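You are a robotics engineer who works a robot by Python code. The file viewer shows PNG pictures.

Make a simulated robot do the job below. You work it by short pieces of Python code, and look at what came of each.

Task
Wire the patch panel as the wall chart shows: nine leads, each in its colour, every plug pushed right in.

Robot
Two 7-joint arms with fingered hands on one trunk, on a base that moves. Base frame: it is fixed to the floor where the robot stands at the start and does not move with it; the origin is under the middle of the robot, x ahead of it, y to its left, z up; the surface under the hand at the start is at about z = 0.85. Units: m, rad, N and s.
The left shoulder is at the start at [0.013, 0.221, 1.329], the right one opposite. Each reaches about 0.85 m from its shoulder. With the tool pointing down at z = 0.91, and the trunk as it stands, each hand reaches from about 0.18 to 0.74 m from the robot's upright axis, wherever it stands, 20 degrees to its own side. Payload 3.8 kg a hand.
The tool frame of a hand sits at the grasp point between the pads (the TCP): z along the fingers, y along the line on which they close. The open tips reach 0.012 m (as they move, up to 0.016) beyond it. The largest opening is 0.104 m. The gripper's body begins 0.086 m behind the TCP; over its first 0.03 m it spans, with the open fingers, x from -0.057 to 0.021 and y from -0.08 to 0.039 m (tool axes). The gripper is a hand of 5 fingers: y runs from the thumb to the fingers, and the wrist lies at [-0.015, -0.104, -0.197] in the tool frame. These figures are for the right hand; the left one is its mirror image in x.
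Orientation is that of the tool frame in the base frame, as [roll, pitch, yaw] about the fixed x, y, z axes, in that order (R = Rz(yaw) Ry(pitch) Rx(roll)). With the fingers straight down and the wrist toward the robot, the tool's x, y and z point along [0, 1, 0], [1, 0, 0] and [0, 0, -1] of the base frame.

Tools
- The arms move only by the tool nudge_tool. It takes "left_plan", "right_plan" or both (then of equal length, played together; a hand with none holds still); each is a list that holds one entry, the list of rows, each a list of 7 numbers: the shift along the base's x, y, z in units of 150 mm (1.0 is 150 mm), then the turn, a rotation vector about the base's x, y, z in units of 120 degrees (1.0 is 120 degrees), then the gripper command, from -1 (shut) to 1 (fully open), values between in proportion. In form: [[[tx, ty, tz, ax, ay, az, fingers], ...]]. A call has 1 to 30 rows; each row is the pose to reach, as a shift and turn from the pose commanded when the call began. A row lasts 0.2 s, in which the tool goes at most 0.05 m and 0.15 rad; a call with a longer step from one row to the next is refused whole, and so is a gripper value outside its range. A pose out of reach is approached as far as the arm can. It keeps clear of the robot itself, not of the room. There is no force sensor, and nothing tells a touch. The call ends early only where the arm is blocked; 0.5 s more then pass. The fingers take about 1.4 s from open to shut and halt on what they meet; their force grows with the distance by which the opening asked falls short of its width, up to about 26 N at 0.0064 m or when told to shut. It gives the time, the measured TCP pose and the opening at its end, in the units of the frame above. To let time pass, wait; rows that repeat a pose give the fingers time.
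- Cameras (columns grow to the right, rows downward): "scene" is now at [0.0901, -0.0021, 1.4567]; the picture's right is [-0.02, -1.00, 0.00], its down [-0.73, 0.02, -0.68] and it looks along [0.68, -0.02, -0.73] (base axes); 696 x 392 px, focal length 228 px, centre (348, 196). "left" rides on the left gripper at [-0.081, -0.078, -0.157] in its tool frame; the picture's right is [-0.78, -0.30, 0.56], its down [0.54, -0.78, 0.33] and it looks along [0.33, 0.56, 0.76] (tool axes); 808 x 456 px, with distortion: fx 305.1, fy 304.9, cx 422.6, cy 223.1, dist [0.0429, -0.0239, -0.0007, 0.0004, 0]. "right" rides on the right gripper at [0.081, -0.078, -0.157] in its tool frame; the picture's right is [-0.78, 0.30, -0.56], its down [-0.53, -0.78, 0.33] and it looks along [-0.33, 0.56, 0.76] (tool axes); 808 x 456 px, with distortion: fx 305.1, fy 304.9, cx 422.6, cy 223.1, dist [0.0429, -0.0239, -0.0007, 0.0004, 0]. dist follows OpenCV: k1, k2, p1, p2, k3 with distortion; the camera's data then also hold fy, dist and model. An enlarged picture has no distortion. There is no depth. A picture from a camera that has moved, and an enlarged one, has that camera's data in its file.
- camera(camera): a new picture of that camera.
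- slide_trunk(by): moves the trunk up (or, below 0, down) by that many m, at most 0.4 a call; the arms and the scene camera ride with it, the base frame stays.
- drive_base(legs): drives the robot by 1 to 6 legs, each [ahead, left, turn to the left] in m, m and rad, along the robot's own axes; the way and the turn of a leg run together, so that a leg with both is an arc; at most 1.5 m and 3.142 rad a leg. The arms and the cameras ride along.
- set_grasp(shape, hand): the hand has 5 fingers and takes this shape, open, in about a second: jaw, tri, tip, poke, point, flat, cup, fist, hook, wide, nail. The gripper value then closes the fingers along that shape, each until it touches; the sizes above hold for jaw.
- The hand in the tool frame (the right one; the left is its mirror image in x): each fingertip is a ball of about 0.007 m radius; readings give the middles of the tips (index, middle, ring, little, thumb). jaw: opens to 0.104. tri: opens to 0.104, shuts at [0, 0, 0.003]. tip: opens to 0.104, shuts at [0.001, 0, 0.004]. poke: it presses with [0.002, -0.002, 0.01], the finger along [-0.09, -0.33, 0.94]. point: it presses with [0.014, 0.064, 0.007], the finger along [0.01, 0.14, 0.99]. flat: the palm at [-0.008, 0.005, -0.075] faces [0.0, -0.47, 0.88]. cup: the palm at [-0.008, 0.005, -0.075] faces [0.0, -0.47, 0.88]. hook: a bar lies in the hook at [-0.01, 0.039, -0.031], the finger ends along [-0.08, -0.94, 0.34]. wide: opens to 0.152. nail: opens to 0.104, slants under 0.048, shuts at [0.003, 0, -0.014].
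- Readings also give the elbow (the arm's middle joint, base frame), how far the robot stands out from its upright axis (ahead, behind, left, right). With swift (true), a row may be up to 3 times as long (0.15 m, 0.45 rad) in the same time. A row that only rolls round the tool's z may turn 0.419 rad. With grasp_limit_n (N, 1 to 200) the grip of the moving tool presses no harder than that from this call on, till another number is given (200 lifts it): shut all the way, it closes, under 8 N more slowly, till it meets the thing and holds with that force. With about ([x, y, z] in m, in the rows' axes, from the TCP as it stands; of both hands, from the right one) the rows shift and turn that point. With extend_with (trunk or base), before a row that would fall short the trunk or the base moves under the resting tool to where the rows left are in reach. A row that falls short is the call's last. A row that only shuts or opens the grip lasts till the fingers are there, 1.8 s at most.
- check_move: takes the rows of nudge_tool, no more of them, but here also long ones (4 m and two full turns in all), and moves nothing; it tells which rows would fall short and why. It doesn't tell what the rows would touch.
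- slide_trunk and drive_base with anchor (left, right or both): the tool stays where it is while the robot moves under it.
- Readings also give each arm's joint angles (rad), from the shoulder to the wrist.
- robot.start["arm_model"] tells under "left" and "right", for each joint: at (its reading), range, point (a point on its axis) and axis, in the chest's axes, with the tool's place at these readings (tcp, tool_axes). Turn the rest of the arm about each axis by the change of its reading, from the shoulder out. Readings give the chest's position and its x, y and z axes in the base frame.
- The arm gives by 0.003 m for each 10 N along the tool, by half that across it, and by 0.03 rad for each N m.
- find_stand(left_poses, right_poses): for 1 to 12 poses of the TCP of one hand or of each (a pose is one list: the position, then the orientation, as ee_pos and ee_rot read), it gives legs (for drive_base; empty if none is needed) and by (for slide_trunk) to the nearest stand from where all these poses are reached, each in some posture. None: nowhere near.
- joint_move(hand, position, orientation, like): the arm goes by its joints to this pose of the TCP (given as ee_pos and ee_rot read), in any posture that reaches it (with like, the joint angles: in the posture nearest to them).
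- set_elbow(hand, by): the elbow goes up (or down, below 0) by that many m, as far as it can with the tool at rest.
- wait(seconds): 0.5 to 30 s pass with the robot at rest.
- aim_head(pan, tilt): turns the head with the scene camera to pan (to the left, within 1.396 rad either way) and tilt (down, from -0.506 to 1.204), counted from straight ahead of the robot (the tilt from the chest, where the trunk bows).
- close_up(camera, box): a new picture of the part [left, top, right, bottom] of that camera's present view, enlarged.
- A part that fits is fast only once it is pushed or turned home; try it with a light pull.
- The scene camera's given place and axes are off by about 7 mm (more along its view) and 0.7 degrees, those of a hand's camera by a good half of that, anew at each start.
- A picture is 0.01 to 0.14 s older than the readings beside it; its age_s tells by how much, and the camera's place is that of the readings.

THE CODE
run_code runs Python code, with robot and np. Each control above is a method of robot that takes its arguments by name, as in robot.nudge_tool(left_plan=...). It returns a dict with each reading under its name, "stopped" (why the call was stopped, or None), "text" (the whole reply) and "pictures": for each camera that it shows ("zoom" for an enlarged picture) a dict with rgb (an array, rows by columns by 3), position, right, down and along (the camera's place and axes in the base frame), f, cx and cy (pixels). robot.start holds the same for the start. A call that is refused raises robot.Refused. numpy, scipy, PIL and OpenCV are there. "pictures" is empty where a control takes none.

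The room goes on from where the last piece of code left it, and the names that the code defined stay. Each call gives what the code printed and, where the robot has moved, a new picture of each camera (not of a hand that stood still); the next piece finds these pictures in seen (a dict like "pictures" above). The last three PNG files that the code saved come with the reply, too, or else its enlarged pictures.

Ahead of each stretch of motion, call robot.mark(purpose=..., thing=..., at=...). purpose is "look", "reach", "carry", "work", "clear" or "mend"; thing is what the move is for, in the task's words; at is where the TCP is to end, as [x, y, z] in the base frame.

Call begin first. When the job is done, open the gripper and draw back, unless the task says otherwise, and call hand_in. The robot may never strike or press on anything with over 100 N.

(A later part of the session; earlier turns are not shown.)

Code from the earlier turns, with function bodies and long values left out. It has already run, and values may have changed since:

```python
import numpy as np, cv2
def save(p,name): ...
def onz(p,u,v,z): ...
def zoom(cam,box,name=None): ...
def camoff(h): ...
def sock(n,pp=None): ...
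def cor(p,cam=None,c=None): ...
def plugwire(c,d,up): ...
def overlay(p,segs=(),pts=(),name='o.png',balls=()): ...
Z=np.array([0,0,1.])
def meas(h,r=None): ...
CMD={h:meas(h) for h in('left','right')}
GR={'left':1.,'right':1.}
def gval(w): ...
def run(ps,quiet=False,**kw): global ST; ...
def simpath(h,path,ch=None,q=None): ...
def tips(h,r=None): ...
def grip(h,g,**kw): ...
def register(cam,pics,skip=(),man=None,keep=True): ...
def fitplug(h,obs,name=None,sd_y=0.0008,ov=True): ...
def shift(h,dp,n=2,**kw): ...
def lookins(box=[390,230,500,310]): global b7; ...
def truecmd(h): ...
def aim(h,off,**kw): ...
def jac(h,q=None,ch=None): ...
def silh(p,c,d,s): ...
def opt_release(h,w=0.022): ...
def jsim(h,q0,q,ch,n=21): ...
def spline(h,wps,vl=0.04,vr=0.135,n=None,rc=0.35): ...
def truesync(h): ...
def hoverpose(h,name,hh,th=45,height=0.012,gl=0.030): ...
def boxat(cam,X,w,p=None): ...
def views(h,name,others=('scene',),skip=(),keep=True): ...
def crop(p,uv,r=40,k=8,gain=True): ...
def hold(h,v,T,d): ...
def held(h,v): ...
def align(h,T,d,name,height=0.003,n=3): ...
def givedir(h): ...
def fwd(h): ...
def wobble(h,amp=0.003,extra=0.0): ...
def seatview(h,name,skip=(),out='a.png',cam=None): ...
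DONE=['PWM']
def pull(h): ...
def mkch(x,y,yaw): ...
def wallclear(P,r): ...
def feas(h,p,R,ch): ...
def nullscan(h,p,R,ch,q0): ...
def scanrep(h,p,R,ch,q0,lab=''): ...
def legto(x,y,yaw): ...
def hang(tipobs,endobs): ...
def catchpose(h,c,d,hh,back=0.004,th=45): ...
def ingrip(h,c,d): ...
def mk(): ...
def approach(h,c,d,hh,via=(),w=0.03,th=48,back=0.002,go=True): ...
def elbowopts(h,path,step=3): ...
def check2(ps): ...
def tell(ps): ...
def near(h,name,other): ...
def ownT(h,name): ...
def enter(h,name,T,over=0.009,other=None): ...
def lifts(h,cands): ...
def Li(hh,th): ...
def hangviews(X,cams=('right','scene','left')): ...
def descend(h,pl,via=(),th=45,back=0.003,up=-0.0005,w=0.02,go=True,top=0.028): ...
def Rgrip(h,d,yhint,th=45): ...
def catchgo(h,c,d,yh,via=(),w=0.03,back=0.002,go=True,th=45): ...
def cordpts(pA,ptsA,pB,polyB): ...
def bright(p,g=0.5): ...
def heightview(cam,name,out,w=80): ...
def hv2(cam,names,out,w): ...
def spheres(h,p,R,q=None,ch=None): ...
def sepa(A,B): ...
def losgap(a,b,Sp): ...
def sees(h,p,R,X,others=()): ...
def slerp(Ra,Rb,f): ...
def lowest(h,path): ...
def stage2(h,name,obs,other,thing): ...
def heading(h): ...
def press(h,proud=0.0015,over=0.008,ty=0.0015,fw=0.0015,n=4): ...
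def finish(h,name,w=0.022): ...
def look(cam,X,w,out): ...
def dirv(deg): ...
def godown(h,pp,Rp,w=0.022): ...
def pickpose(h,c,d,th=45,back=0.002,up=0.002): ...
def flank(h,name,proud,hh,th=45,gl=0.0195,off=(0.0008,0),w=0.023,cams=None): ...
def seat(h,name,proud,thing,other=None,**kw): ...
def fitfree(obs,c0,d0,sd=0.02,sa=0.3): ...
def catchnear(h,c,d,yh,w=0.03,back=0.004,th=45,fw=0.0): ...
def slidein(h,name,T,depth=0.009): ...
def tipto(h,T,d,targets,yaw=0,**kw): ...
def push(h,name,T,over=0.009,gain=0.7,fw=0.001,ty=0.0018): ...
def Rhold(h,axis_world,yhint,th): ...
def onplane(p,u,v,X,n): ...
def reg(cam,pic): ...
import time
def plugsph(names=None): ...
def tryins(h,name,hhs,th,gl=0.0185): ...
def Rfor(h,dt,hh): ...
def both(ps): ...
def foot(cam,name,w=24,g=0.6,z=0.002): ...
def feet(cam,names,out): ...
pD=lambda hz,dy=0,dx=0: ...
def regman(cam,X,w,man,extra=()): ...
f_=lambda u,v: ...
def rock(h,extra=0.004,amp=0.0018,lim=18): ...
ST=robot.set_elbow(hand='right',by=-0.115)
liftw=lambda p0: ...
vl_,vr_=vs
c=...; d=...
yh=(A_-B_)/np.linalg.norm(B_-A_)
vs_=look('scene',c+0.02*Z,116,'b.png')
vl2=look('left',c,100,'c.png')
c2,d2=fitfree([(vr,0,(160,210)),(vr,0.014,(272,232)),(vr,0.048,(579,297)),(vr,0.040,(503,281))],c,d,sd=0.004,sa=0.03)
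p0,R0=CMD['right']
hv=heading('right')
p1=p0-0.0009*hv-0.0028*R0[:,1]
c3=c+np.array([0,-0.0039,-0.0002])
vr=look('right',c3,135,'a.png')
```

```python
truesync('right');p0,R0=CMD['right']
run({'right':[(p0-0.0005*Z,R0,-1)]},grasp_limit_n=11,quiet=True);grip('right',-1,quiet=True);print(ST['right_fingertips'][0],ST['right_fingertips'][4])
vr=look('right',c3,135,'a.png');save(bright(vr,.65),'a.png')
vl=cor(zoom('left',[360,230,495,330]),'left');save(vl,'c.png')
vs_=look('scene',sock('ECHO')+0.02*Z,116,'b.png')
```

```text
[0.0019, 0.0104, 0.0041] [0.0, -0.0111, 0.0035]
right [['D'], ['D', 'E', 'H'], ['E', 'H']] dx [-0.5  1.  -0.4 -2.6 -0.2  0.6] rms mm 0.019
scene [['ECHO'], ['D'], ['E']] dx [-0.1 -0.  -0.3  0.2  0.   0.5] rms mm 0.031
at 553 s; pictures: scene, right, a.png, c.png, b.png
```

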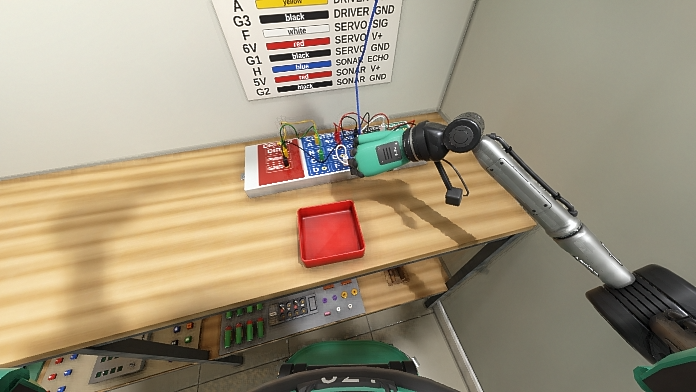

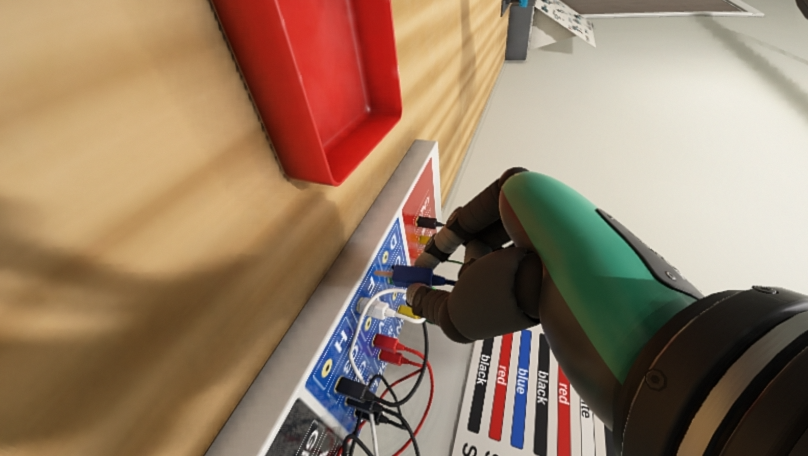

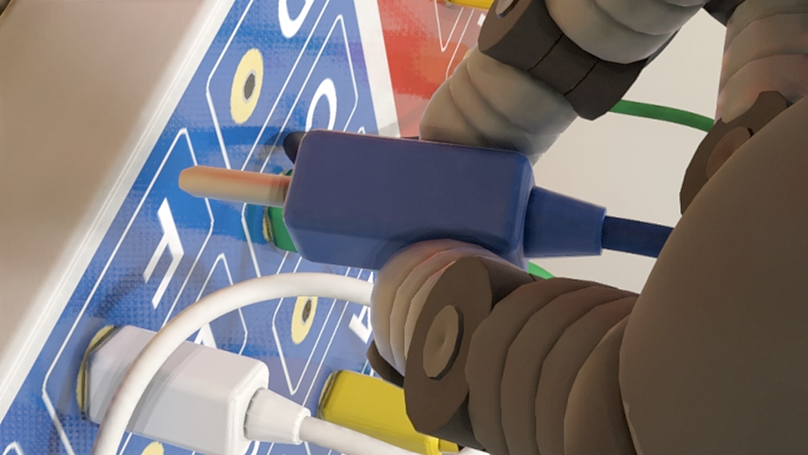

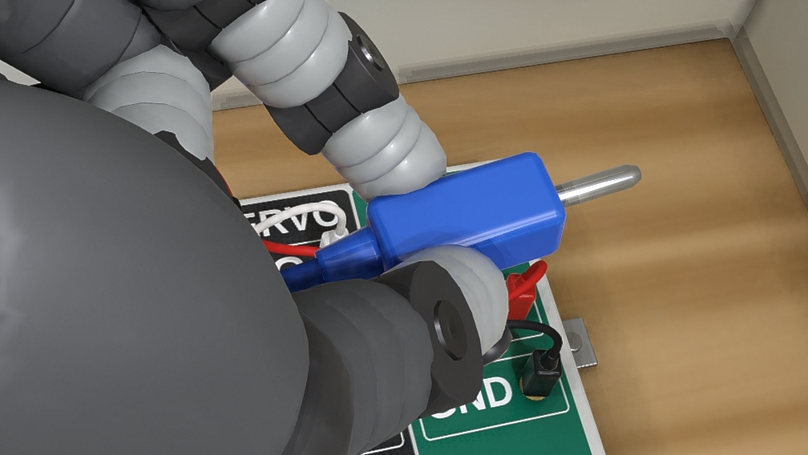

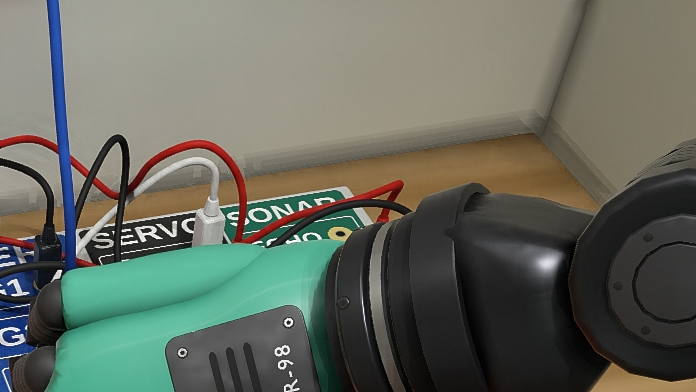

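```python
Tr,dr=fitplug('right',[(vr,0,(178,180)),(vr,0.014,(295,193)),(vr,0.048,(604,232))],ov=True)
Tl,dl=fitplug('left',[(vl,0,(641,173)),(vl,0.014,(552,199)),(vl,0.048,(320,267))],ov=False)
overlay(vl,plugwire(Tl-0.027*dl,dl,meas('left')[1][:,1]),name='c.png')
pr,Rr=meas('right');pl,Rl=meas('left')
tr_t,dr_t=Rr.T@(Tr-pr),Rr.T@dr;tl_t,dl_t=Rl.T@(Tl-pl),Rl.T@dl
print(np.degrees(np.arctan2(dr_t[0],dr_t[2])),np.degrees(np.arctan2(-dl_t[0],dl_t[2])))
P=plugsph();truesync('left');truesync('right')
RE=Rfor('right',dr_t,-17);pE=sock('ECHO')+0.012*Z-RE@tr_t
qE=simpath('right',spline('right',[(pE,RE,None)]))[-1][0];SRE=spheres('right',pE,RE,q=qE)
print('own view of ECHO',[round(min(losgap(pE+RE@camoff('right'),sock('ECHO')+k*Z,P),1),4) for k in(0,0.006,0.012)])
print('scene ECHO',[round(min(losgap(np.array(vs_['position']),sock('ECHO')+k*Z,s) for s in(SRE,P)),3) for k in(0,0.012,0.025)])
for hh in (-45,-30,-15,0):
  RL=Rfor('left',dl_t,hh)
  for x in (0.66,0.70,0.74):
    for y in (-0.14,-0.19):
      for z in (0.98,1.03):
        p=np.array([x,y,z]);s=min(sees('left',p,RL,sock('ECHO')+k*Z,[SRE,P]) for k in(0,0.007,0.014))
        if s>0.003: print('L sees ECHO',hh,x,y,z,round(s,3),round(sepa(spheres('left',p,RL),SRE),3),round(np.linalg.norm(p+RL@camoff('left')-sock('ECHO')),3))
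RH=Rfor('left',dl_t,-2);pH=sock('H')+0.012*Z-RH@tl_t
qH=simpath('left',spline('left',[(pH,RH,None)]))[-1][0];SLH=spheres('left',pH,RH,q=qH)
print('scene H',[round(min(losgap(np.array(vs_['position']),sock('H')+k*Z,s) for s in(SLH,P)),3) for k in(0,0.012,0.025)])
for hh in (-30,-20,-10):
  RR=Rfor('right',dr_t,hh)
  for x in (0.66,0.70,0.74):
    for y in (-0.31,-0.35):
      for z in (0.97,1.0):
        p=np.array([x,y,z]);s=min(sees('right',p,RR,sock('H')+k*Z,[SLH,P]) for k in(0,0.007,0.014))
        if s>0.003:
            o=simpath('right',spline('right',[(p,RR,None)]));print('R sees H',hh,x,y,z,round(s,3),round(sepa(spheres('right',p,RR,q=o[-1][0]),SLH),3),'clr %.3f'%min(a[2] for a in o))
```

```text
tip [ 0.6289 -0.1429  0.9239] dir [ 0.0344 -0.0846 -0.9958] tilt deg 5.2 | tool tip [ 0.0246 -0.0036  0.0246] dir [ 0.7083 -0.088   0.7004] grip from tip 0.0316 off 0.0005 0.0018 res [ 0.2 -0.3  0.5  0.3 -0.8  0.1 -2.2  0.6  0.5 -0. ]
tip [ 0.6365 -0.2365  1.2933] dir [ 0.0454 -0.9987  0.0243] tilt deg 91.4 | tool tip [-0.0271  0.001   0.0237] dir [-0.7448  0.0472  0.6657] grip from tip 0.0327 off -0.0005 -0.0022 res [ 0.2  0.1 -0.2  0.1 -0.2  0.   1.2 -0.6 -0.5  0.2]
45.320125915791365 48.21042206990052
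own view of ECHO [np.float64(-0.0005), np.float64(-0.0008), np.float64(0.0012)]
scene ECHO [np.float64(0.01), np.float64(0.012), np.float64(0.012)]
L sees ECHO -45 0.66 -0.14 1.03 0.006 0.172 0.482
L sees ECHO -45 0.66 -0.19 0.98 0.008 0.131 0.423
L sees ECHO -45 0.66 -0.19 1.03 0.011 0.128 0.442
L sees ECHO -45 0.7 -0.19 1.03 0.004 0.111 0.425
L sees ECHO -30 0.66 -0.14 1.03 0.007 0.169 0.484
L sees ECHO -30 0.66 -0.19 1.03 0.003 0.125 0.447
L sees ECHO -30 0.7 -0.14 0.98 0.004 0.158 0.446
L sees ECHO -30 0.7 -0.14 1.03 0.009 0.156 0.464
L sees ECHO -30 0.7 -0.19 0.98 0.006 0.111 0.406
L sees ECHO -30 0.7 -0.19 1.03 0.01 0.108 0.426
L sees ECHO -30 0.74 -0.19 0.98 0.006 0.1 0.387
L sees ECHO -30 0.74 -0.19 1.03 0.007 0.1 0.408
L sees ECHO -15 0.66 -0.19 0.98 0.005 0.126 0.427
L sees ECHO -15 0.66 -0.19 1.03 0.009 0.123 0.446
L sees ECHO -15 0.7 -0.14 1.03 0.004 0.155 0.456
L sees ECHO -15 0.7 -0.19 1.03 0.006 0.107 0.422
L sees ECHO -15 0.74 -0.14 0.98 0.008 0.142 0.416
L sees ECHO -15 0.74 -0.14 1.03 0.012 0.144 0.436
L sees ECHO -15 0.74 -0.19 0.98 0.003 0.094 0.378
L sees ECHO -15 0.74 -0.19 1.03 0.011 0.096 0.399
L sees ECHO 0 0.66 -0.14 0.98 0.009 0.162 0.45
L sees ECHO 0 0.66 -0.14 1.03 0.01 0.164 0.468
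L sees ECHO 0 0.66 -0.19 0.98 0.011 0.121 0.419
L sees ECHO 0 0.66 -0.19 1.03 0.011 0.122 0.439
L sees ECHO 0 0.7 -0.14 0.98 0.003 0.145 0.423
L sees ECHO 0 0.7 -0.14 1.03 0.006 0.147 0.442
L sees ECHO 0 0.7 -0.19 0.98 0.013 0.099 0.39
L sees ECHO 0 0.7 -0.19 1.03 0.013 0.102 0.411
L sees ECHO 0 0.74 -0.14 1.03 0.007 0.137 0.419
L sees ECHO 0 0.74 -0.19 0.98 0.005 0.083 0.364
L sees ECHO 0 0.74 -0.19 1.03 0.013 0.089 0.386
scene H [np.float64(-0.003), np.float64(-0.006), np.float64(-0.009)]
R sees H -30 0.66 -0.31 0.97 0.021 0.028 clr 0.014
R sees H -30 0.66 -0.31 1.0 0.019 0.033 clr 0.009
R sees H -30 0.66 -0.35 0.97 0.021 0.067 clr 0.004
R sees H -30 0.66 -0.35 1.0 0.018 0.071 clr -0.001
R sees H -30 0.7 -0.31 0.97 0.019 0.031 clr 0.028
R sees H -30 0.7 -0.31 1.0 0.015 0.038 clr 0.025
R sees H -30 0.7 -0.35 0.97 0.019 0.07 clr 0.019
R sees H -30 0.7 -0.35 1.0 0.014 0.075 clr 0.015
R sees H -30 0.74 -0.31 0.97 0.014 0.038 clr 0.037
R sees H -30 0.74 -0.31 1.0 0.009 0.049 clr 0.036
R sees H -20 0.66 -0.31 0.97 0.021 0.033 clr 0.008
R sees H -20 0.66 -0.31 1.0 0.018 0.038 clr 0.004
R sees H -20 0.66 -0.35 0.97 0.021 0.072 clr 0.001
R sees H -20 0.66 -0.35 1.0 0.018 0.076 clr -0.003
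R sees H -20 0.7 -0.31 0.97 0.019 0.035 clr 0.024
R sees H -20 0.7 -0.31 1.0 0.014 0.04 clr 0.020
R sees H -20 0.7 -0.35 0.97 0.019 0.074 clr 0.017
R sees H -20 0.7 -0.35 1.0 0.015 0.077 clr 0.013
R sees H -20 0.74 -0.31 0.97 0.015 0.04 clr 0.036
R sees H -20 0.74 -0.31 1.0 0.009 0.05 clr 0.035
R sees H -20 0.74 -0.35 0.97 0.017 0.078 clr 0.031
R sees H -20 0.74 -0.35 1.0 0.012 0.085 clr 0.029
R sees H -10 0.66 -0.31 0.97 0.02 0.039 clr 0.008
R sees H -10 0.66 -0.31 1.0 0.017 0.044 clr 0.004
R sees H -10 0.66 -0.35 0.97 0.02 0.079 clr 0.003
R sees H -10 0.66 -0.35 1.0 0.018 0.082 clr -0.001
R sees H -10 0.7 -0.31 0.97 0.019 0.038 clr 0.025
R sees H -10 0.7 -0.31 1.0 0.014 0.043 clr 0.021
R sees H -10 0.7 -0.35 0.97 0.019 0.078 clr 0.019
R sees H -10 0.7 -0.35 1.0 0.016 0.081 clr 0.015
R sees H -10 0.74 -0.31 0.97 0.016 0.043 clr 0.036
R sees H -10 0.74 -0.31 1.0 0.011 0.053 clr 0.035
R sees H -10 0.74 -0.35 0.97 0.018 0.081 clr 0.024
R sees H -10 0.74 -0.35 1.0 0.014 0.088 clr 0.024
at 553 s; pictures: scene, a.png, c.png
```

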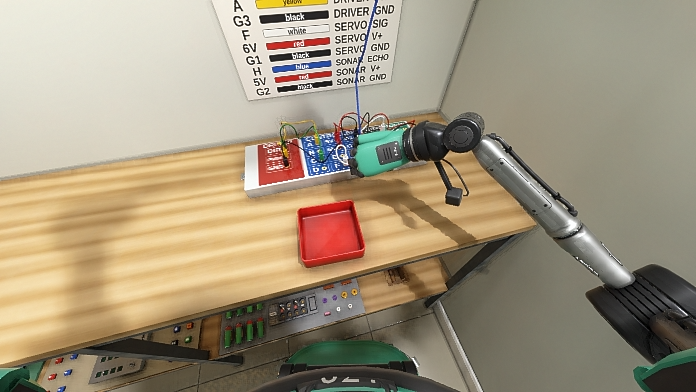

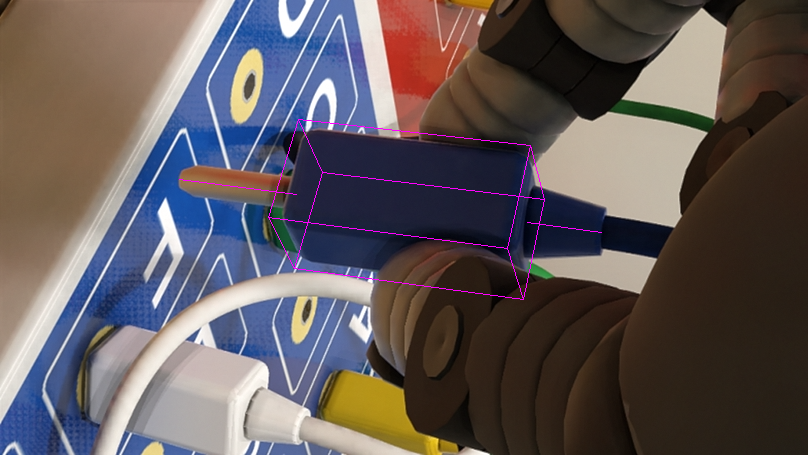

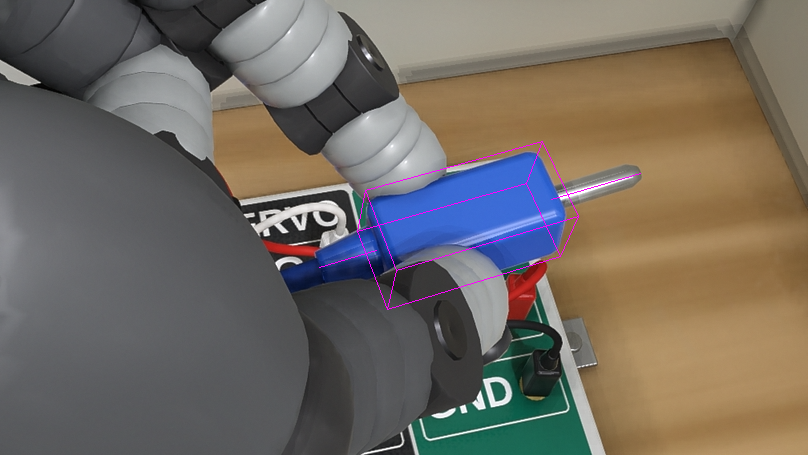

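```python
pwR=np.array([0.72,-0.345,0.995]);R0=CMD['left'][1]
wr=[([0.675,-0.21,0.99],slerp(CMD['right'][1],RE,0.5),None),([0.70,-0.30,0.998],RE,None),(pwR,RE,None)]
wl=[([0.65,-0.185,1.22],slerp(R0,RH,0.35),None),([0.68,-0.18,1.09],slerp(R0,RH,0.85),None),(pH+[-0.004,0,0.06],RH,None),(pH,RH,None)]
L_=spline('left',wl,vl=0.035);R_=spline('right',wr,n=int(len(L_)*0.6));ps={'left':L_,'right':R_+[R_[-1]]*(len(L_)-len(R_))}
print(tell(ps));both(ps)
elbowopts('right',R_+[(pE+0.06*Z,RE,-1),(pE-0.03*Z,RE,-1)],step=1)
```

```text
every row is in reach
left 20 rows | sim err 0.000 clear 0.096 at 19 [0.5602 0.2171 1.2028] end q [ 1.75  0.32 -1.98  1.67  0.51 -0.75  0.39] elbow [0.5602 0.2171 1.2028]
right 20 rows | sim err 0.000 clear 0.023 at 9 [ 0.2394 -0.4068  1.0257] end q [ 0.8   0.69 -0.43  1.54  1.4  -1.04 -1.53] elbow [ 0.2494 -0.4061  1.0313]
True
[ 0.633 -0.148  0.962] [ 0.638 -0.199  1.287] dist 0.329 sep 0.160 clr 0.038 [ 0.64  0.68 -0.6   1.99  1.29 -1.04 -1.47]
[ 0.644 -0.164  0.969] [ 0.64  -0.196  1.274] dist 0.306 sep 0.148 clr 0.037 [ 0.65  0.68 -0.58  1.96  1.29 -1.04 -1.45]
[ 0.655 -0.181  0.977] [ 0.643 -0.194  1.262] dist 0.285 sep 0.138 clr 0.036 [ 0.67  0.68 -0.56  1.93  1.29 -1.04 -1.43]
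[ 0.666 -0.198  0.984] [ 0.645 -0.191  1.249] dist 0.267 sep 0.132 clr 0.034 [ 0.69  0.68 -0.54  1.9   1.29 -1.04 -1.41]
[ 0.675 -0.216  0.989] [ 0.647 -0.189  1.237] dist 0.251 sep 0.120 clr 0.032 [ 0.71  0.68 -0.52  1.87  1.3  -1.04 -1.4 ]
[ 0.682 -0.235  0.992] [ 0.649 -0.186  1.224] dist 0.239 sep 0.110 clr 0.030 [ 0.71  0.69 -0.5   1.84  1.3  -1.03 -1.39]
[ 0.688 -0.256  0.994] [ 0.652 -0.185  1.21 ] dist 0.230 sep 0.103 clr 0.027 [ 0.72  0.7  -0.48  1.81  1.3  -1.02 -1.38]
[ 0.693 -0.276  0.996] [ 0.656 -0.184  1.194] dist 0.222 sep 0.100 clr 0.025 [ 0.72  0.71 -0.46  1.77  1.31 -1.02 -1.38]
[ 0.7   -0.296  0.997] [ 0.659 -0.183  1.179] dist 0.218 sep 0.098 clr 0.024 [ 0.73  0.71 -0.45  1.72  1.32 -1.01 -1.39]
[ 0.707 -0.316  0.997] [ 0.663 -0.183  1.163] dist 0.218 sep 0.101 clr 0.023 [ 0.75  0.71 -0.44  1.66  1.34 -1.02 -1.43]
[ 0.716 -0.335  0.996] [ 0.667 -0.182  1.148] dist 0.221 sep 0.109 clr 0.024 [ 0.78  0.7  -0.43  1.59  1.38 -1.03 -1.5 ]
[ 0.72  -0.345  0.995] [ 0.67  -0.182  1.132] dist 0.219 sep 0.111 clr 0.024 [ 0.8   0.69 -0.43  1.54  1.4  -1.04 -1.53]
[ 0.72  -0.345  0.995] [ 0.674 -0.181  1.117] dist 0.209 sep 0.101 clr 0.024 [ 0.8   0.69 -0.43  1.54  1.4  -1.04 -1.53]
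[ 0.72  -0.345  0.995] [ 0.677 -0.18   1.101] dist 0.200 sep 0.094 clr 0.024 [ 0.8   0.69 -0.43  1.54  1.4  -1.04 -1.53]
[ 0.72  -0.345  0.995] [ 0.683 -0.181  1.079] dist 0.188 sep 0.085 clr 0.024 [ 0.8   0.69 -0.43  1.54  1.4  -1.04 -1.53]
[ 0.72  -0.345  0.995] [ 0.69  -0.185  1.049] dist 0.172 sep 0.074 clr 0.024 [ 0.8   0.69 -0.43  1.54  1.4  -1.04 -1.53]
[ 0.72  -0.345  0.995] [ 0.698 -0.188  1.016] dist 0.160 sep 0.070 clr 0.024 [ 0.8   0.69 -0.43  1.54  1.4  -1.04 -1.53]
[ 0.72  -0.345  0.995] [ 0.703 -0.191  0.984] dist 0.156 sep 0.068 clr 0.024 [ 0.8   0.69 -0.43  1.54  1.4  -1.04 -1.53]
[ 0.72  -0.345  0.995] [ 0.706 -0.191  0.95 ] dist 0.161 sep 0.072 clr 0.024 [ 0.8   0.69 -0.43  1.54  1.4  -1.04 -1.53]
[ 0.72  -0.345  0.995] [ 0.707 -0.191  0.934] dist 0.166 sep 0.077 clr 0.024 [ 0.8   0.69 -0.43  1.54  1.4  -1.04 -1.53]
by -0.068 [ 0.34 -0.3   0.04] -0.028 -> [ 0.3647 -0.255   1.0176] -0.021 0.0
by -0.073 [ 0.34 -0.23  0.  ] -0.027 -> [ 0.3611 -0.2613  1.0155] -0.02 0.0
by -0.077 [ 0.34 -0.15 -0.04] -0.025 -> [ 0.3575 -0.2679  1.0139] -0.018 0.0
by -0.079 [ 0.35 -0.08 -0.08] -0.023 -> [ 0.3538 -0.2749  1.0127] -0.017 0.0
by -0.079 [ 0.36 -0.01 -0.12] -0.004 -> [ 0.3502 -0.2821  1.0121] -0.003 0.0
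by -0.078 [ 0.37  0.07 -0.16] 0.016 -> [ 0.3467 -0.2895  1.012 ] 0.017 0.0
by -0.075 [ 0.38  0.14 -0.2 ] 0.036 -> [ 0.3432 -0.297   1.0126] 0.037 0.0
by -0.070 [ 0.4   0.21 -0.24] 0.056 -> [ 0.34   -0.3045  1.0137] 0.042 0.0
by -0.064 [ 0.42  0.29 -0.28] 0.076 -> [ 0.3369 -0.3121  1.0153] 0.042 0.0
by -0.056 [ 0.44  0.36 -0.33] 0.093 -> [ 0.334  -0.3195  1.0176] 0.042 0.0
by -0.046 [ 0.47  0.43 -0.38] 0.095 -> [ 0.3314 -0.3266  1.0203] 0.042 0.0
by -0.036 [ 0.5   0.49 -0.43] 0.083 -> [ 0.329  -0.3336  1.0235] 0.042 0.0
by -0.024 [ 0.54  0.56 -0.49] 0.067 -> [ 0.3269 -0.3401  1.027 ] 0.042 0.0
by -0.012 [ 0.58  0.62 -0.55] 0.052 -> [ 0.3251 -0.3463  1.0309] 0.035 0.0
by 0.002 [ 0.62  0.67 -0.61] 0.039 -> [ 0.3235 -0.3521  1.0351] 0.023 0.0
by 0.015 [ 0.67  0.73 -0.68] 0.028 -> [ 0.3222 -0.3576  1.0395] 0.013 0.0
by 0.028 [ 0.73  0.77 -0.75] 0.018 -> [ 0.3212 -0.3627  1.0441] 0.004 0.0
by 0.042 [ 0.79  0.81 -0.82] 0.009 -> [ 0.3203 -0.3676  1.049 ] -0.005 0.0
by 0.055 [ 0.85  0.85 -0.9 ] 0.001 -> [ 0.3196 -0.3721  1.0541] -0.011 0.0
by 0.068 [ 0.92  0.88 -0.97] -0.005 -> [ 0.3191 -0.3764  1.0594] -0.017 0.0
by 0.081 [ 0.98  0.91 -1.05] -0.01 -> [ 0.3189 -0.3803  1.0649] -0.022 0.0
by 0.093 [ 1.05  0.93 -1.13] -0.014 -> [ 0.3188 -0.384   1.0706] -0.025 0.0
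by 0.105 [ 1.12  0.95 -1.22] -0.018 -> [ 0.3189 -0.3873  1.0764] -0.028 0.0
by 0.116 [ 1.2   0.96 -1.3 ] -0.021 -> [ 0.3192 -0.3902  1.0821] -0.031 0.0
at 553 s; pictures: scene
```

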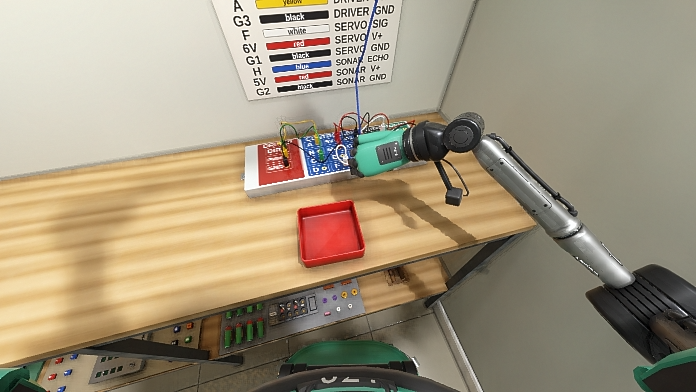

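```python
robot.mark(purpose='carry',thing='blue lead to socket H',at=list(map(float,pH)))
run(ps,grasp_limit_n=14)
print(ST['right_fingertips'][0],ST['right_fingertips'][4],ST['left_fingertips'][0],ST['left_fingertips'][4])
vo,v2=views('left','H',others=('right',),skip=DONE+['H'])
```

```text
left pos [ 0.7057 -0.1933  0.933 ] err mm [-1.5 -2.4 -0.8] rot err [0.004 0.003 0.006] gap 0.008 q [1.761, 0.307, -1.981, 1.663, 0.531, -0.749, 0.393] elbow [0.5581, 0.2115, 1.2044]
right pos [ 0.7179 -0.3439  0.9945] err mm [-2.1  1.1 -0.5] rot err [-0.001 -0.007 -0.001] gap 0.0085 q [0.796, 0.7, -0.424, 1.553, 1.395, -1.033, -1.527] elbow [0.2437, -0.4073, 1.0286]
t 557.2 stopped None chest [0.1647, 0.037, 1.192]
[0.0011, 0.0098, 0.0041] [0.0, -0.0111, 0.0035] [-0.0014, 0.0113, 0.0038] [-0.0019, -0.0122, 0.0033]
left [[], ['ECHO'], []] dx [-0.6  0.3  0.  -0.5 -0.8 -0.1] rms mm 0.004
right [['E'], ['E']] dx [ 0.6  1.5  0.8 -2.2  1.   0.1] rms mm 0.025
at 557 s; pictures: scene, right, left, a.png, b.png
```

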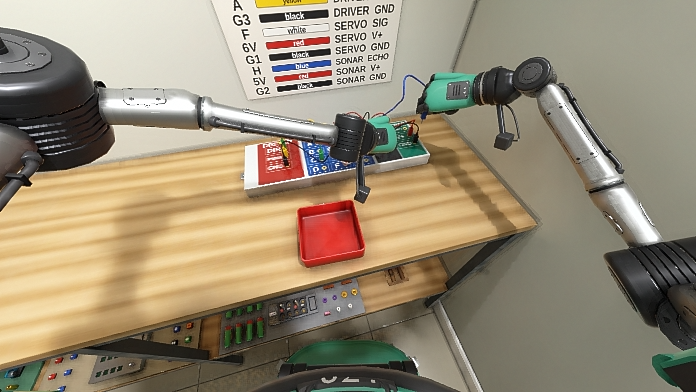

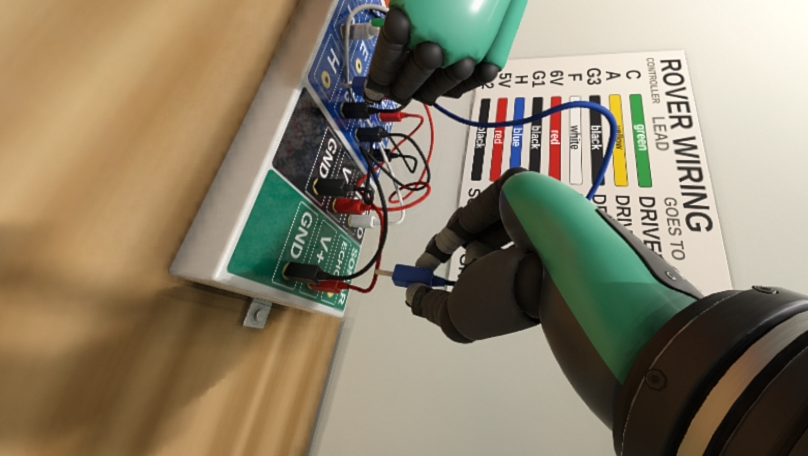

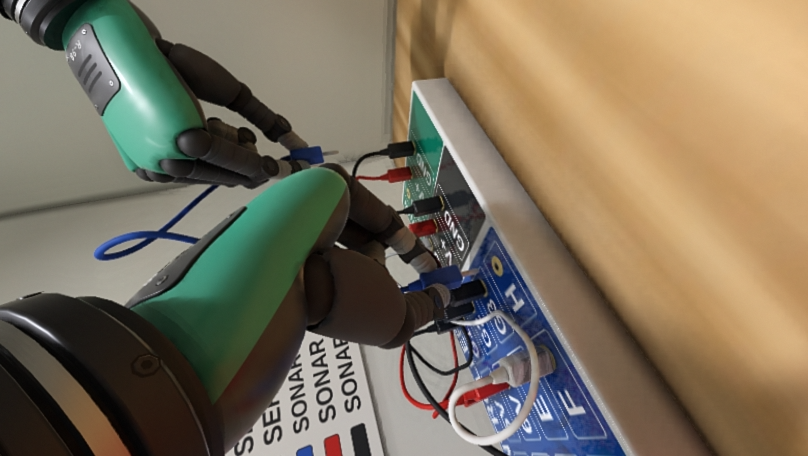

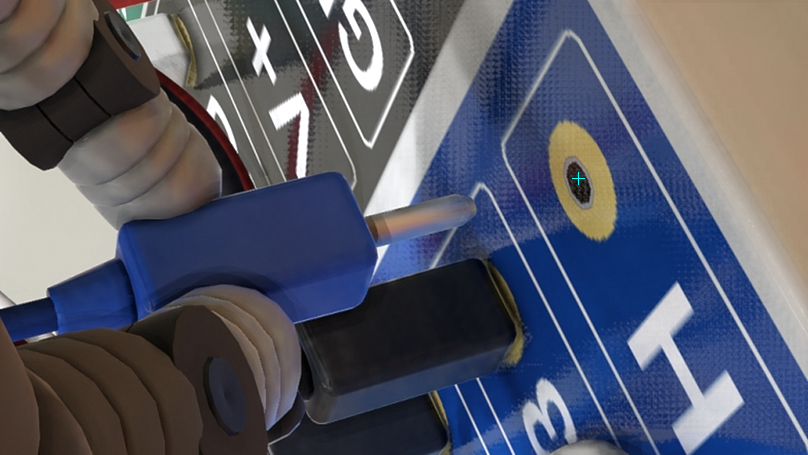

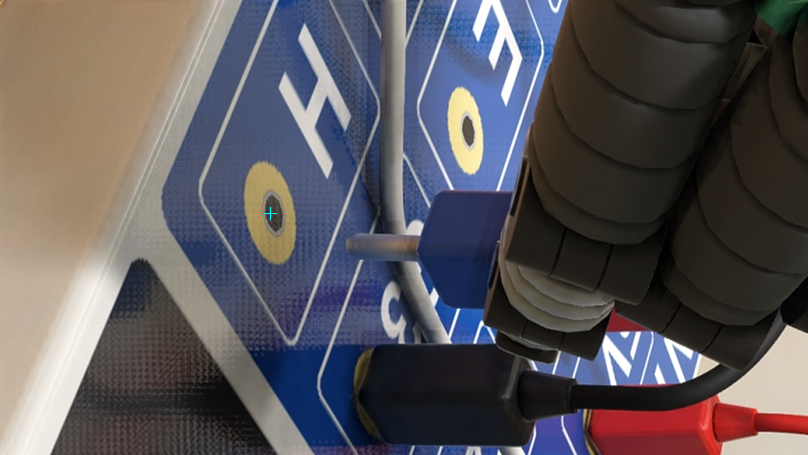

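```python
S_=sock('H')
vo=regman('left',S_+0.02*Z,135,{'H':(583,180)},extra=[[380,0,808,230]]);v2=regman('right',S_+0.02*Z,135,{'H':(270,213)})
obs=[(vo,0,(477,206)),(vo,None,(372,231)),(vo,0.048,(52,310)),(v2,0,(346,245)),(v2,None,(418,249))]
T,d=fitplug('left',obs,name='H',ov=False);hold('left',vo,T,d)
robot.mark(purpose='work',thing='blue plug into H',at=list(map(float,CMD['left'][0]-0.026*Z)))
align('left',T,d,'H')
vo,v2=views('left','H',others=('right',),skip=DONE+['H'],keep=False)
```

```text
left [['H'], [], ['ECHO']] dx [-1.   0.3  0.7 -0.4  0.2  0.5] rms mm 0.015
right [['E', 'H'], ['E']] dx [ 0.7  1.6  1.  -1.5  0.8 -0.3] rms mm 0.027
tip [ 0.7108 -0.1926  0.8966] dir [-0.0243  0.055  -0.9982] tilt deg 3.4 | tool tip [-0.0236  0.001   0.0281] dir [-0.7607 -0.003   0.6491] grip from tip 0.0327 off -0.0015 0.0044 res [ 0.  -0.2  0.3  0.3  0.2  0.2  0.4  0.7 -0.1 -1.9  1.1  0.3]
offset mm [ 3.98 -2.43 10.81]
lag [0.0016 0.0021 0.001 ]
left pos [ 0.6994 -0.191   0.9232] err mm [-1.4 -2.1 -1.8] rot err [0.007 0.007 0.005] gap 0.008 q [1.7, 0.346, -1.963, 1.71, 0.377, -0.771, 0.476] elbow [0.5588, 0.2237, 1.1891]
right pos [ 0.7181 -0.3438  0.9942] err mm [-1.9  1.2 -0.8] rot err [-0.    -0.005 -0.003] gap 0.0085 q [0.796, 0.7, -0.424, 1.553, 1.395, -1.033, -1.527] elbow [0.2461, -0.4058, 1.0299]
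t 558.1 stopped None chest [0.1649, 0.0369, 1.1919]
left [[], ['ECHO'], []] dx [-1.   0.  -0.  -0.  -1.4 -0.1] rms mm 0.006
right [[], []] dx [0. 0. 0. 0. 0. 0.] rms mm None
at 558 s; pictures: scene, left, a.png, b.png
```

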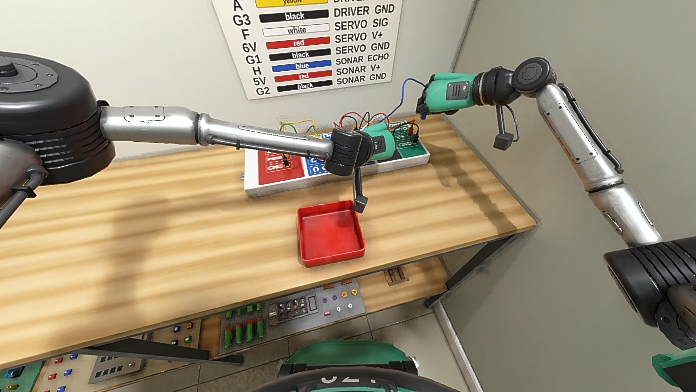

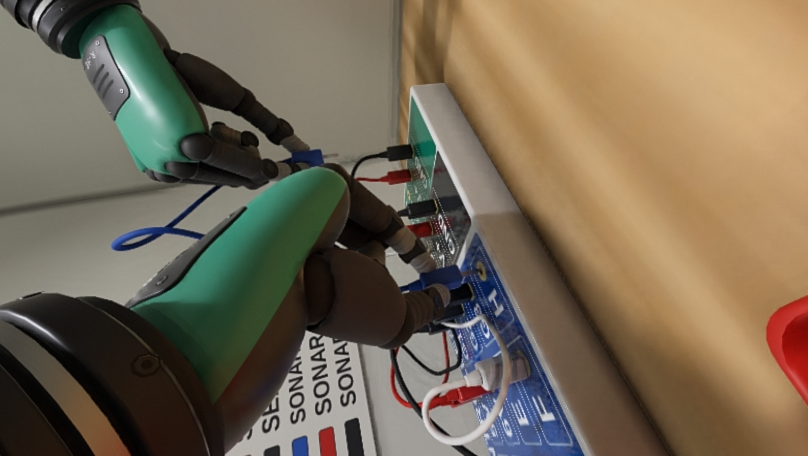

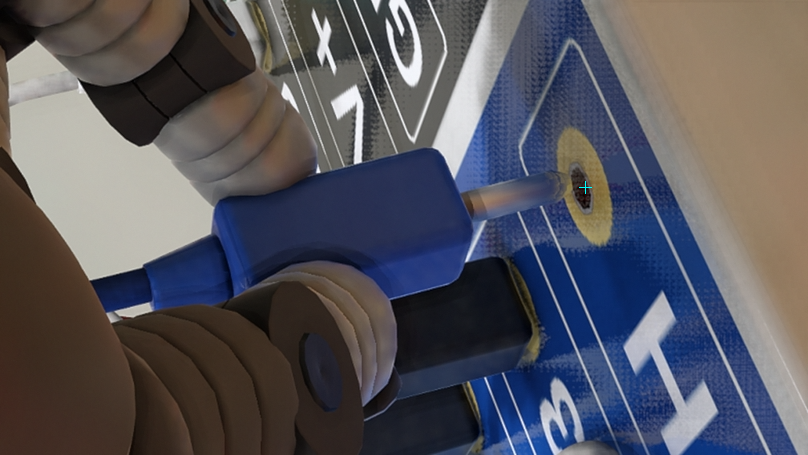

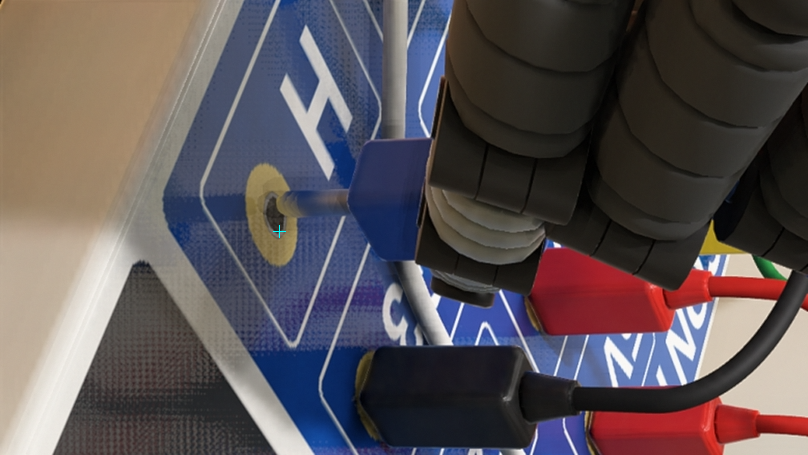

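```python
vo=regman('left',S_+0.02*Z,135,{'H':(584,186)},extra=[[380,0,808,230]]);v2=regman('right',S_+0.02*Z,135,{'H':(272,214)})
obs=[(vo,0,(573,182)),(vo,None,(468,207)),(vo,0.048,(148,286)),(v2,0,(275,204)),(v2,None,(348,202))]
T,d=fitplug('left',obs,name='H',ov=False);hold('left',vo,T,d)
if np.linalg.norm((T-S_)[:2])<0.0025 and (T-S_)[2]>0.0008:
    e=T-S_;truesync('left');p0,R_=CMD['left'];lat=-0.9*np.array([e[0],e[1],0])
    p1=p0+lat-(e[2]+0.0015)*Z;end=p0+lat-(e[2]+0.009)*Z
    run({'left':[(p0+lat,R_,-1),(p1,R_,-1),((p1+end)/2,R_,-1),(end,R_,-1)]});print(ST['left_fingertips'][0],ST['left_fingertips'][4])
    va=heightview('left','H','a.png',135);vb=heightview('right','H','b.png',90)
```

```text
left [['H'], [], []] dx [-0.9  0.2  0.1 -0.1 -0.7  0.1] rms mm 0.006
right [['H'], []] dx [ 0.6  1.5  0.8 -1.8  0.8 -0.1] rms mm 0.009
tip [ 0.705  -0.1902  0.8876] dir [-0.0042  0.0117 -0.9999] tilt deg 0.7 | tool tip [-0.0233 -0.001   0.0275] dir [-0.7608 -0.012   0.6489] grip from tip 0.0320 off 0.0002 0.0041 res [ 0.2 -0.4  0.1  0.3 -0.2  0.6 -0.   0.  -0.3  0.2  1.   0.3]
offset mm [-1.8  -0.03  1.76]
left pos [ 0.701  -0.1896  0.915 ] err mm [-1.6 -1.3  0.8] rot err [0.007 0.002 0.006] gap 0.0093 q [1.676, 0.344, -1.965, 1.695, 0.347, -0.764, 0.483] elbow [0.5615, 0.222, 1.1788]
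right pos [ 0.7178 -0.3438  0.9942] err mm [-2.2  1.2 -0.8] rot err [-0.    -0.005 -0.001] gap 0.0085 q [0.796, 0.7, -0.424, 1.553, 1.395, -1.033, -1.527] elbow [0.2461, -0.4058, 1.0299]
t 559.4 stopped None chest [0.1646, 0.037, 1.192]
[-0.0008, 0.0102, 0.0037] [-0.0009, -0.0111, 0.0024]
left [[], [], []] dx [0. 0. 0. 0. 0. 0.] rms mm None
right [[], [], []] dx [0. 0. 0. 0. 0. 0.] rms mm None
at 559 s; pictures: scene, left, a.png, b.png
```

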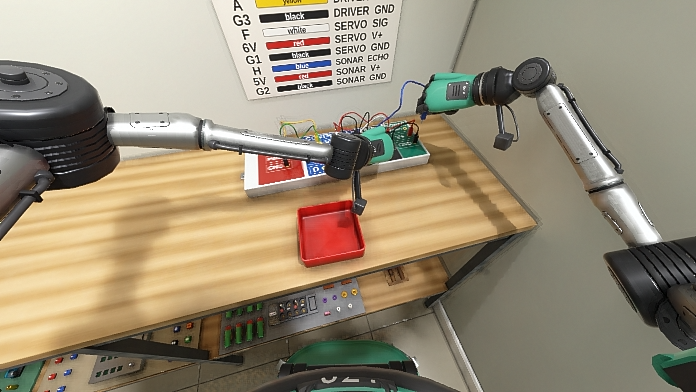

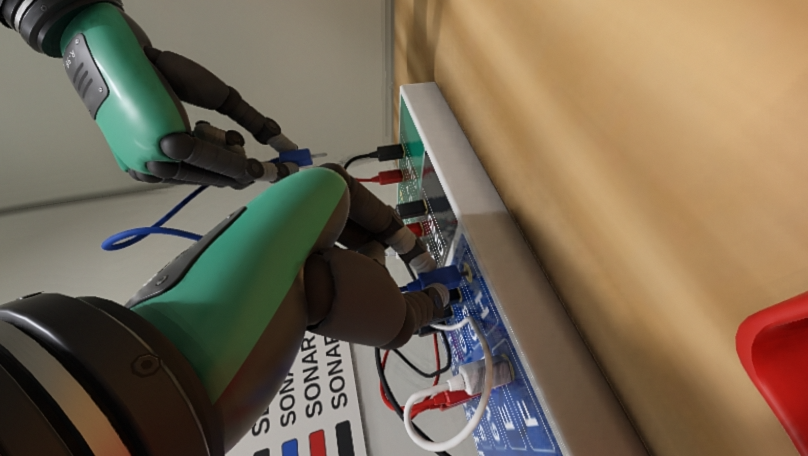

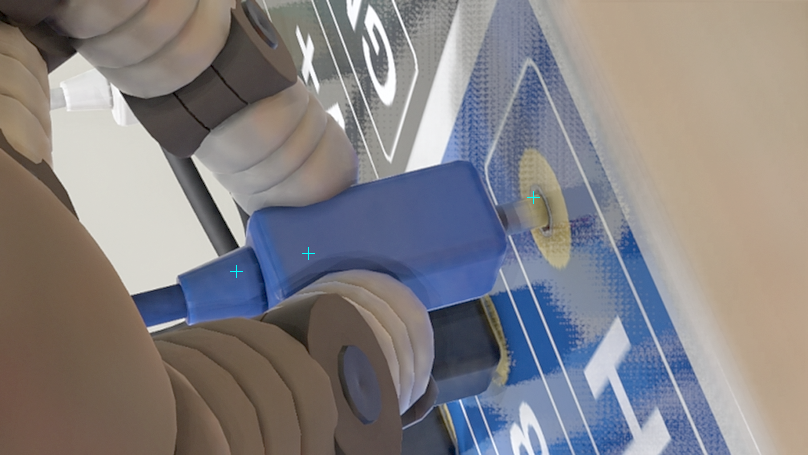

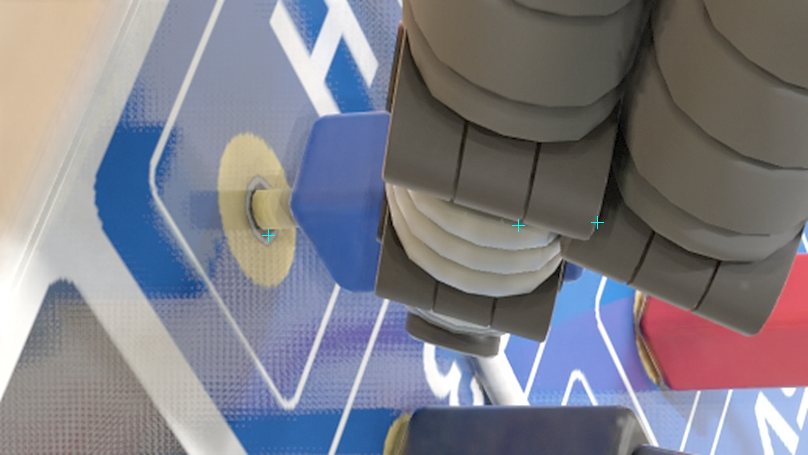

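```python
robot.mark(purpose='work',thing='blue plug into H',at=list(map(float,S_+0.027*Z)))
grip('left',gval(0.022),quiet=True)
va,vb=flank('left','H',0.0072,-2,th=47,off=(0.0015,0.0))
```

```text
every row is in reach
left 2 rows | sim err 0.000 clear 0.072 at 0 [0.5606 0.2249 1.1816] end q [ 1.7   0.34 -1.97  1.67  0.43 -0.71  0.45] elbow [0.5606 0.2235 1.1852]
left pos [ 0.7069 -0.1911  0.9162] err mm [ 1.5 -1.   0.9] rot err [0.002 0.001 0.009] gap 0.0224 q [1.698, 0.339, -1.967, 1.665, 0.442, -0.721, 0.447] elbow [0.5615, 0.2217, 1.1858]
right pos [ 0.718  -0.3439  0.9943] err mm [-2.   1.1 -0.7] rot err [-0.    -0.005 -0.001] gap 0.0085 q [0.796, 0.7, -0.424, 1.553, 1.395, -1.033, -1.527] elbow [0.2482, -0.4031, 1.0318]
t 561.7 stopped None chest [0.1648, 0.0369, 1.192]
left [[], [], ['ECHO']] dx [ 0.1  1.3  0.1 -1.7  0.1 -0.1] rms mm 0.008
right [[], [], []] dx [0. 0. 0. 0. 0. 0.] rms mm None
plug centre from pinch: ahead -2.9, to index -0.3, below 7.9 mm
at 562 s; pictures: scene, left, a.png, b.png
```

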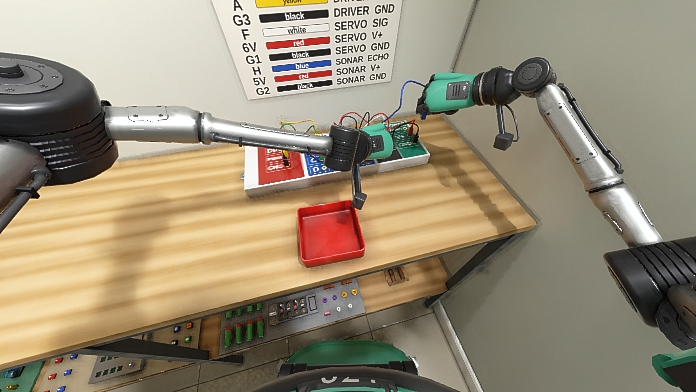

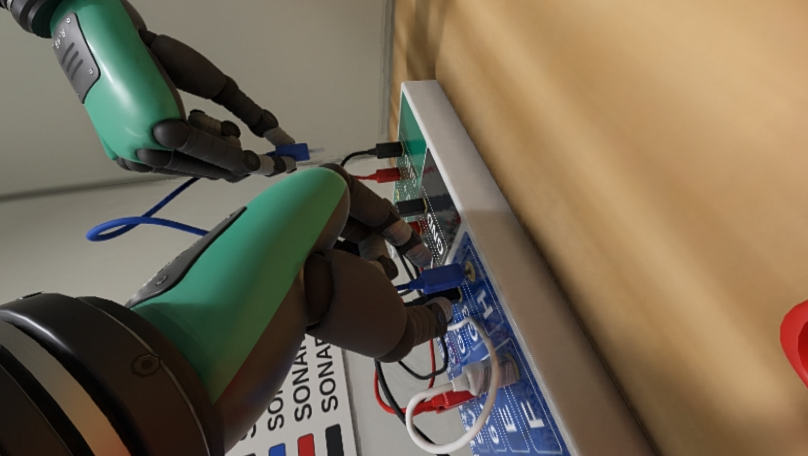

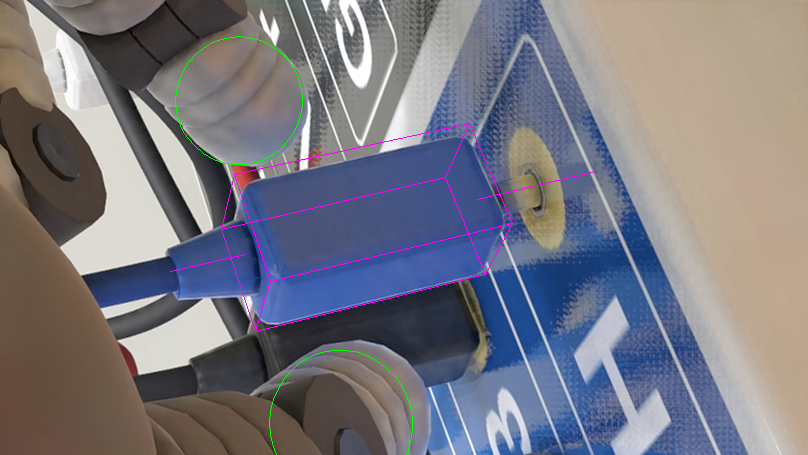

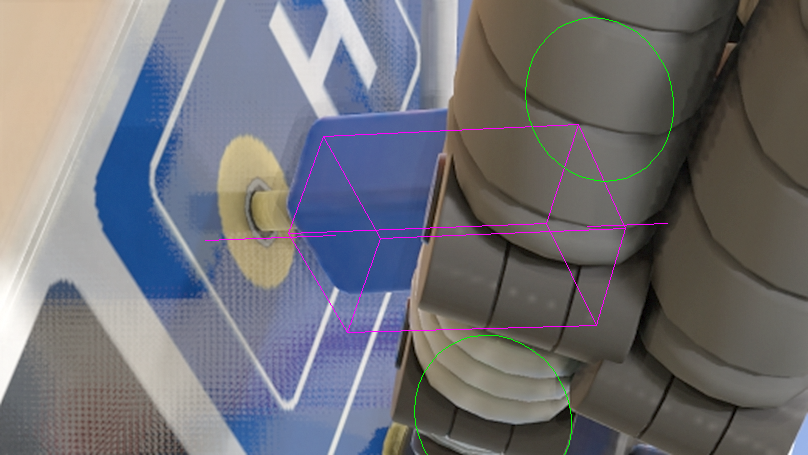

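```python
truesync('left');p0,R0=CMD['left']
run({'left':[(p0-0.0018*heading('left')-0.001*Z,R0,gval(0.017))]},quiet=True)
e_=ingrip('left',S_+0.02*Z,-Z)
if abs(e_[0])<0.002:
    va,vb=seat('left','H',0.007,'blue plug into H',fw=0.001,over=0.0095)
    feet('right',['H','G3'],'c.png')
```

```text
plug centre from pinch: ahead 0.9, to index 0.2, below 6.4 mm
[-0.0009, 0.0093, 0.0033] [-0.0002, -0.012, 0.0021]
left pos [ 0.7016 -0.1885  0.9038] err mm [-1.2 -2.3  8.1] rot err [-0.003 -0.008  0.005] gap 0.0128 q [1.655, 0.347, -1.96, 1.667, 0.372, -0.724, 0.469] elbow [0.5584, 0.2235, 1.172]
right pos [ 0.7179 -0.3438  0.9955] err mm [-2.1  1.2  0.5] rot err [-0.    -0.005 -0.001] gap 0.0085 q [0.796, 0.7, -0.424, 1.553, 1.395, -1.033, -1.527] elbow [0.2458, -0.4076, 1.0285]
t 564.6 stopped None chest [0.1632, 0.0371, 1.1942]
[-0.0008, 0.0103, 0.0035] [0.0014, -0.0109, 0.0012]
left [[], [], ['ECHO']] dx [-0.3  0.4 -0.  -0.6 -0.4 -0.1] rms mm 0.003
right [[], [], []] dx [0. 0. 0. 0. 0. 0.] rms mm None
at 565 s; pictures: scene, left, a.png, b.png, c.png
```

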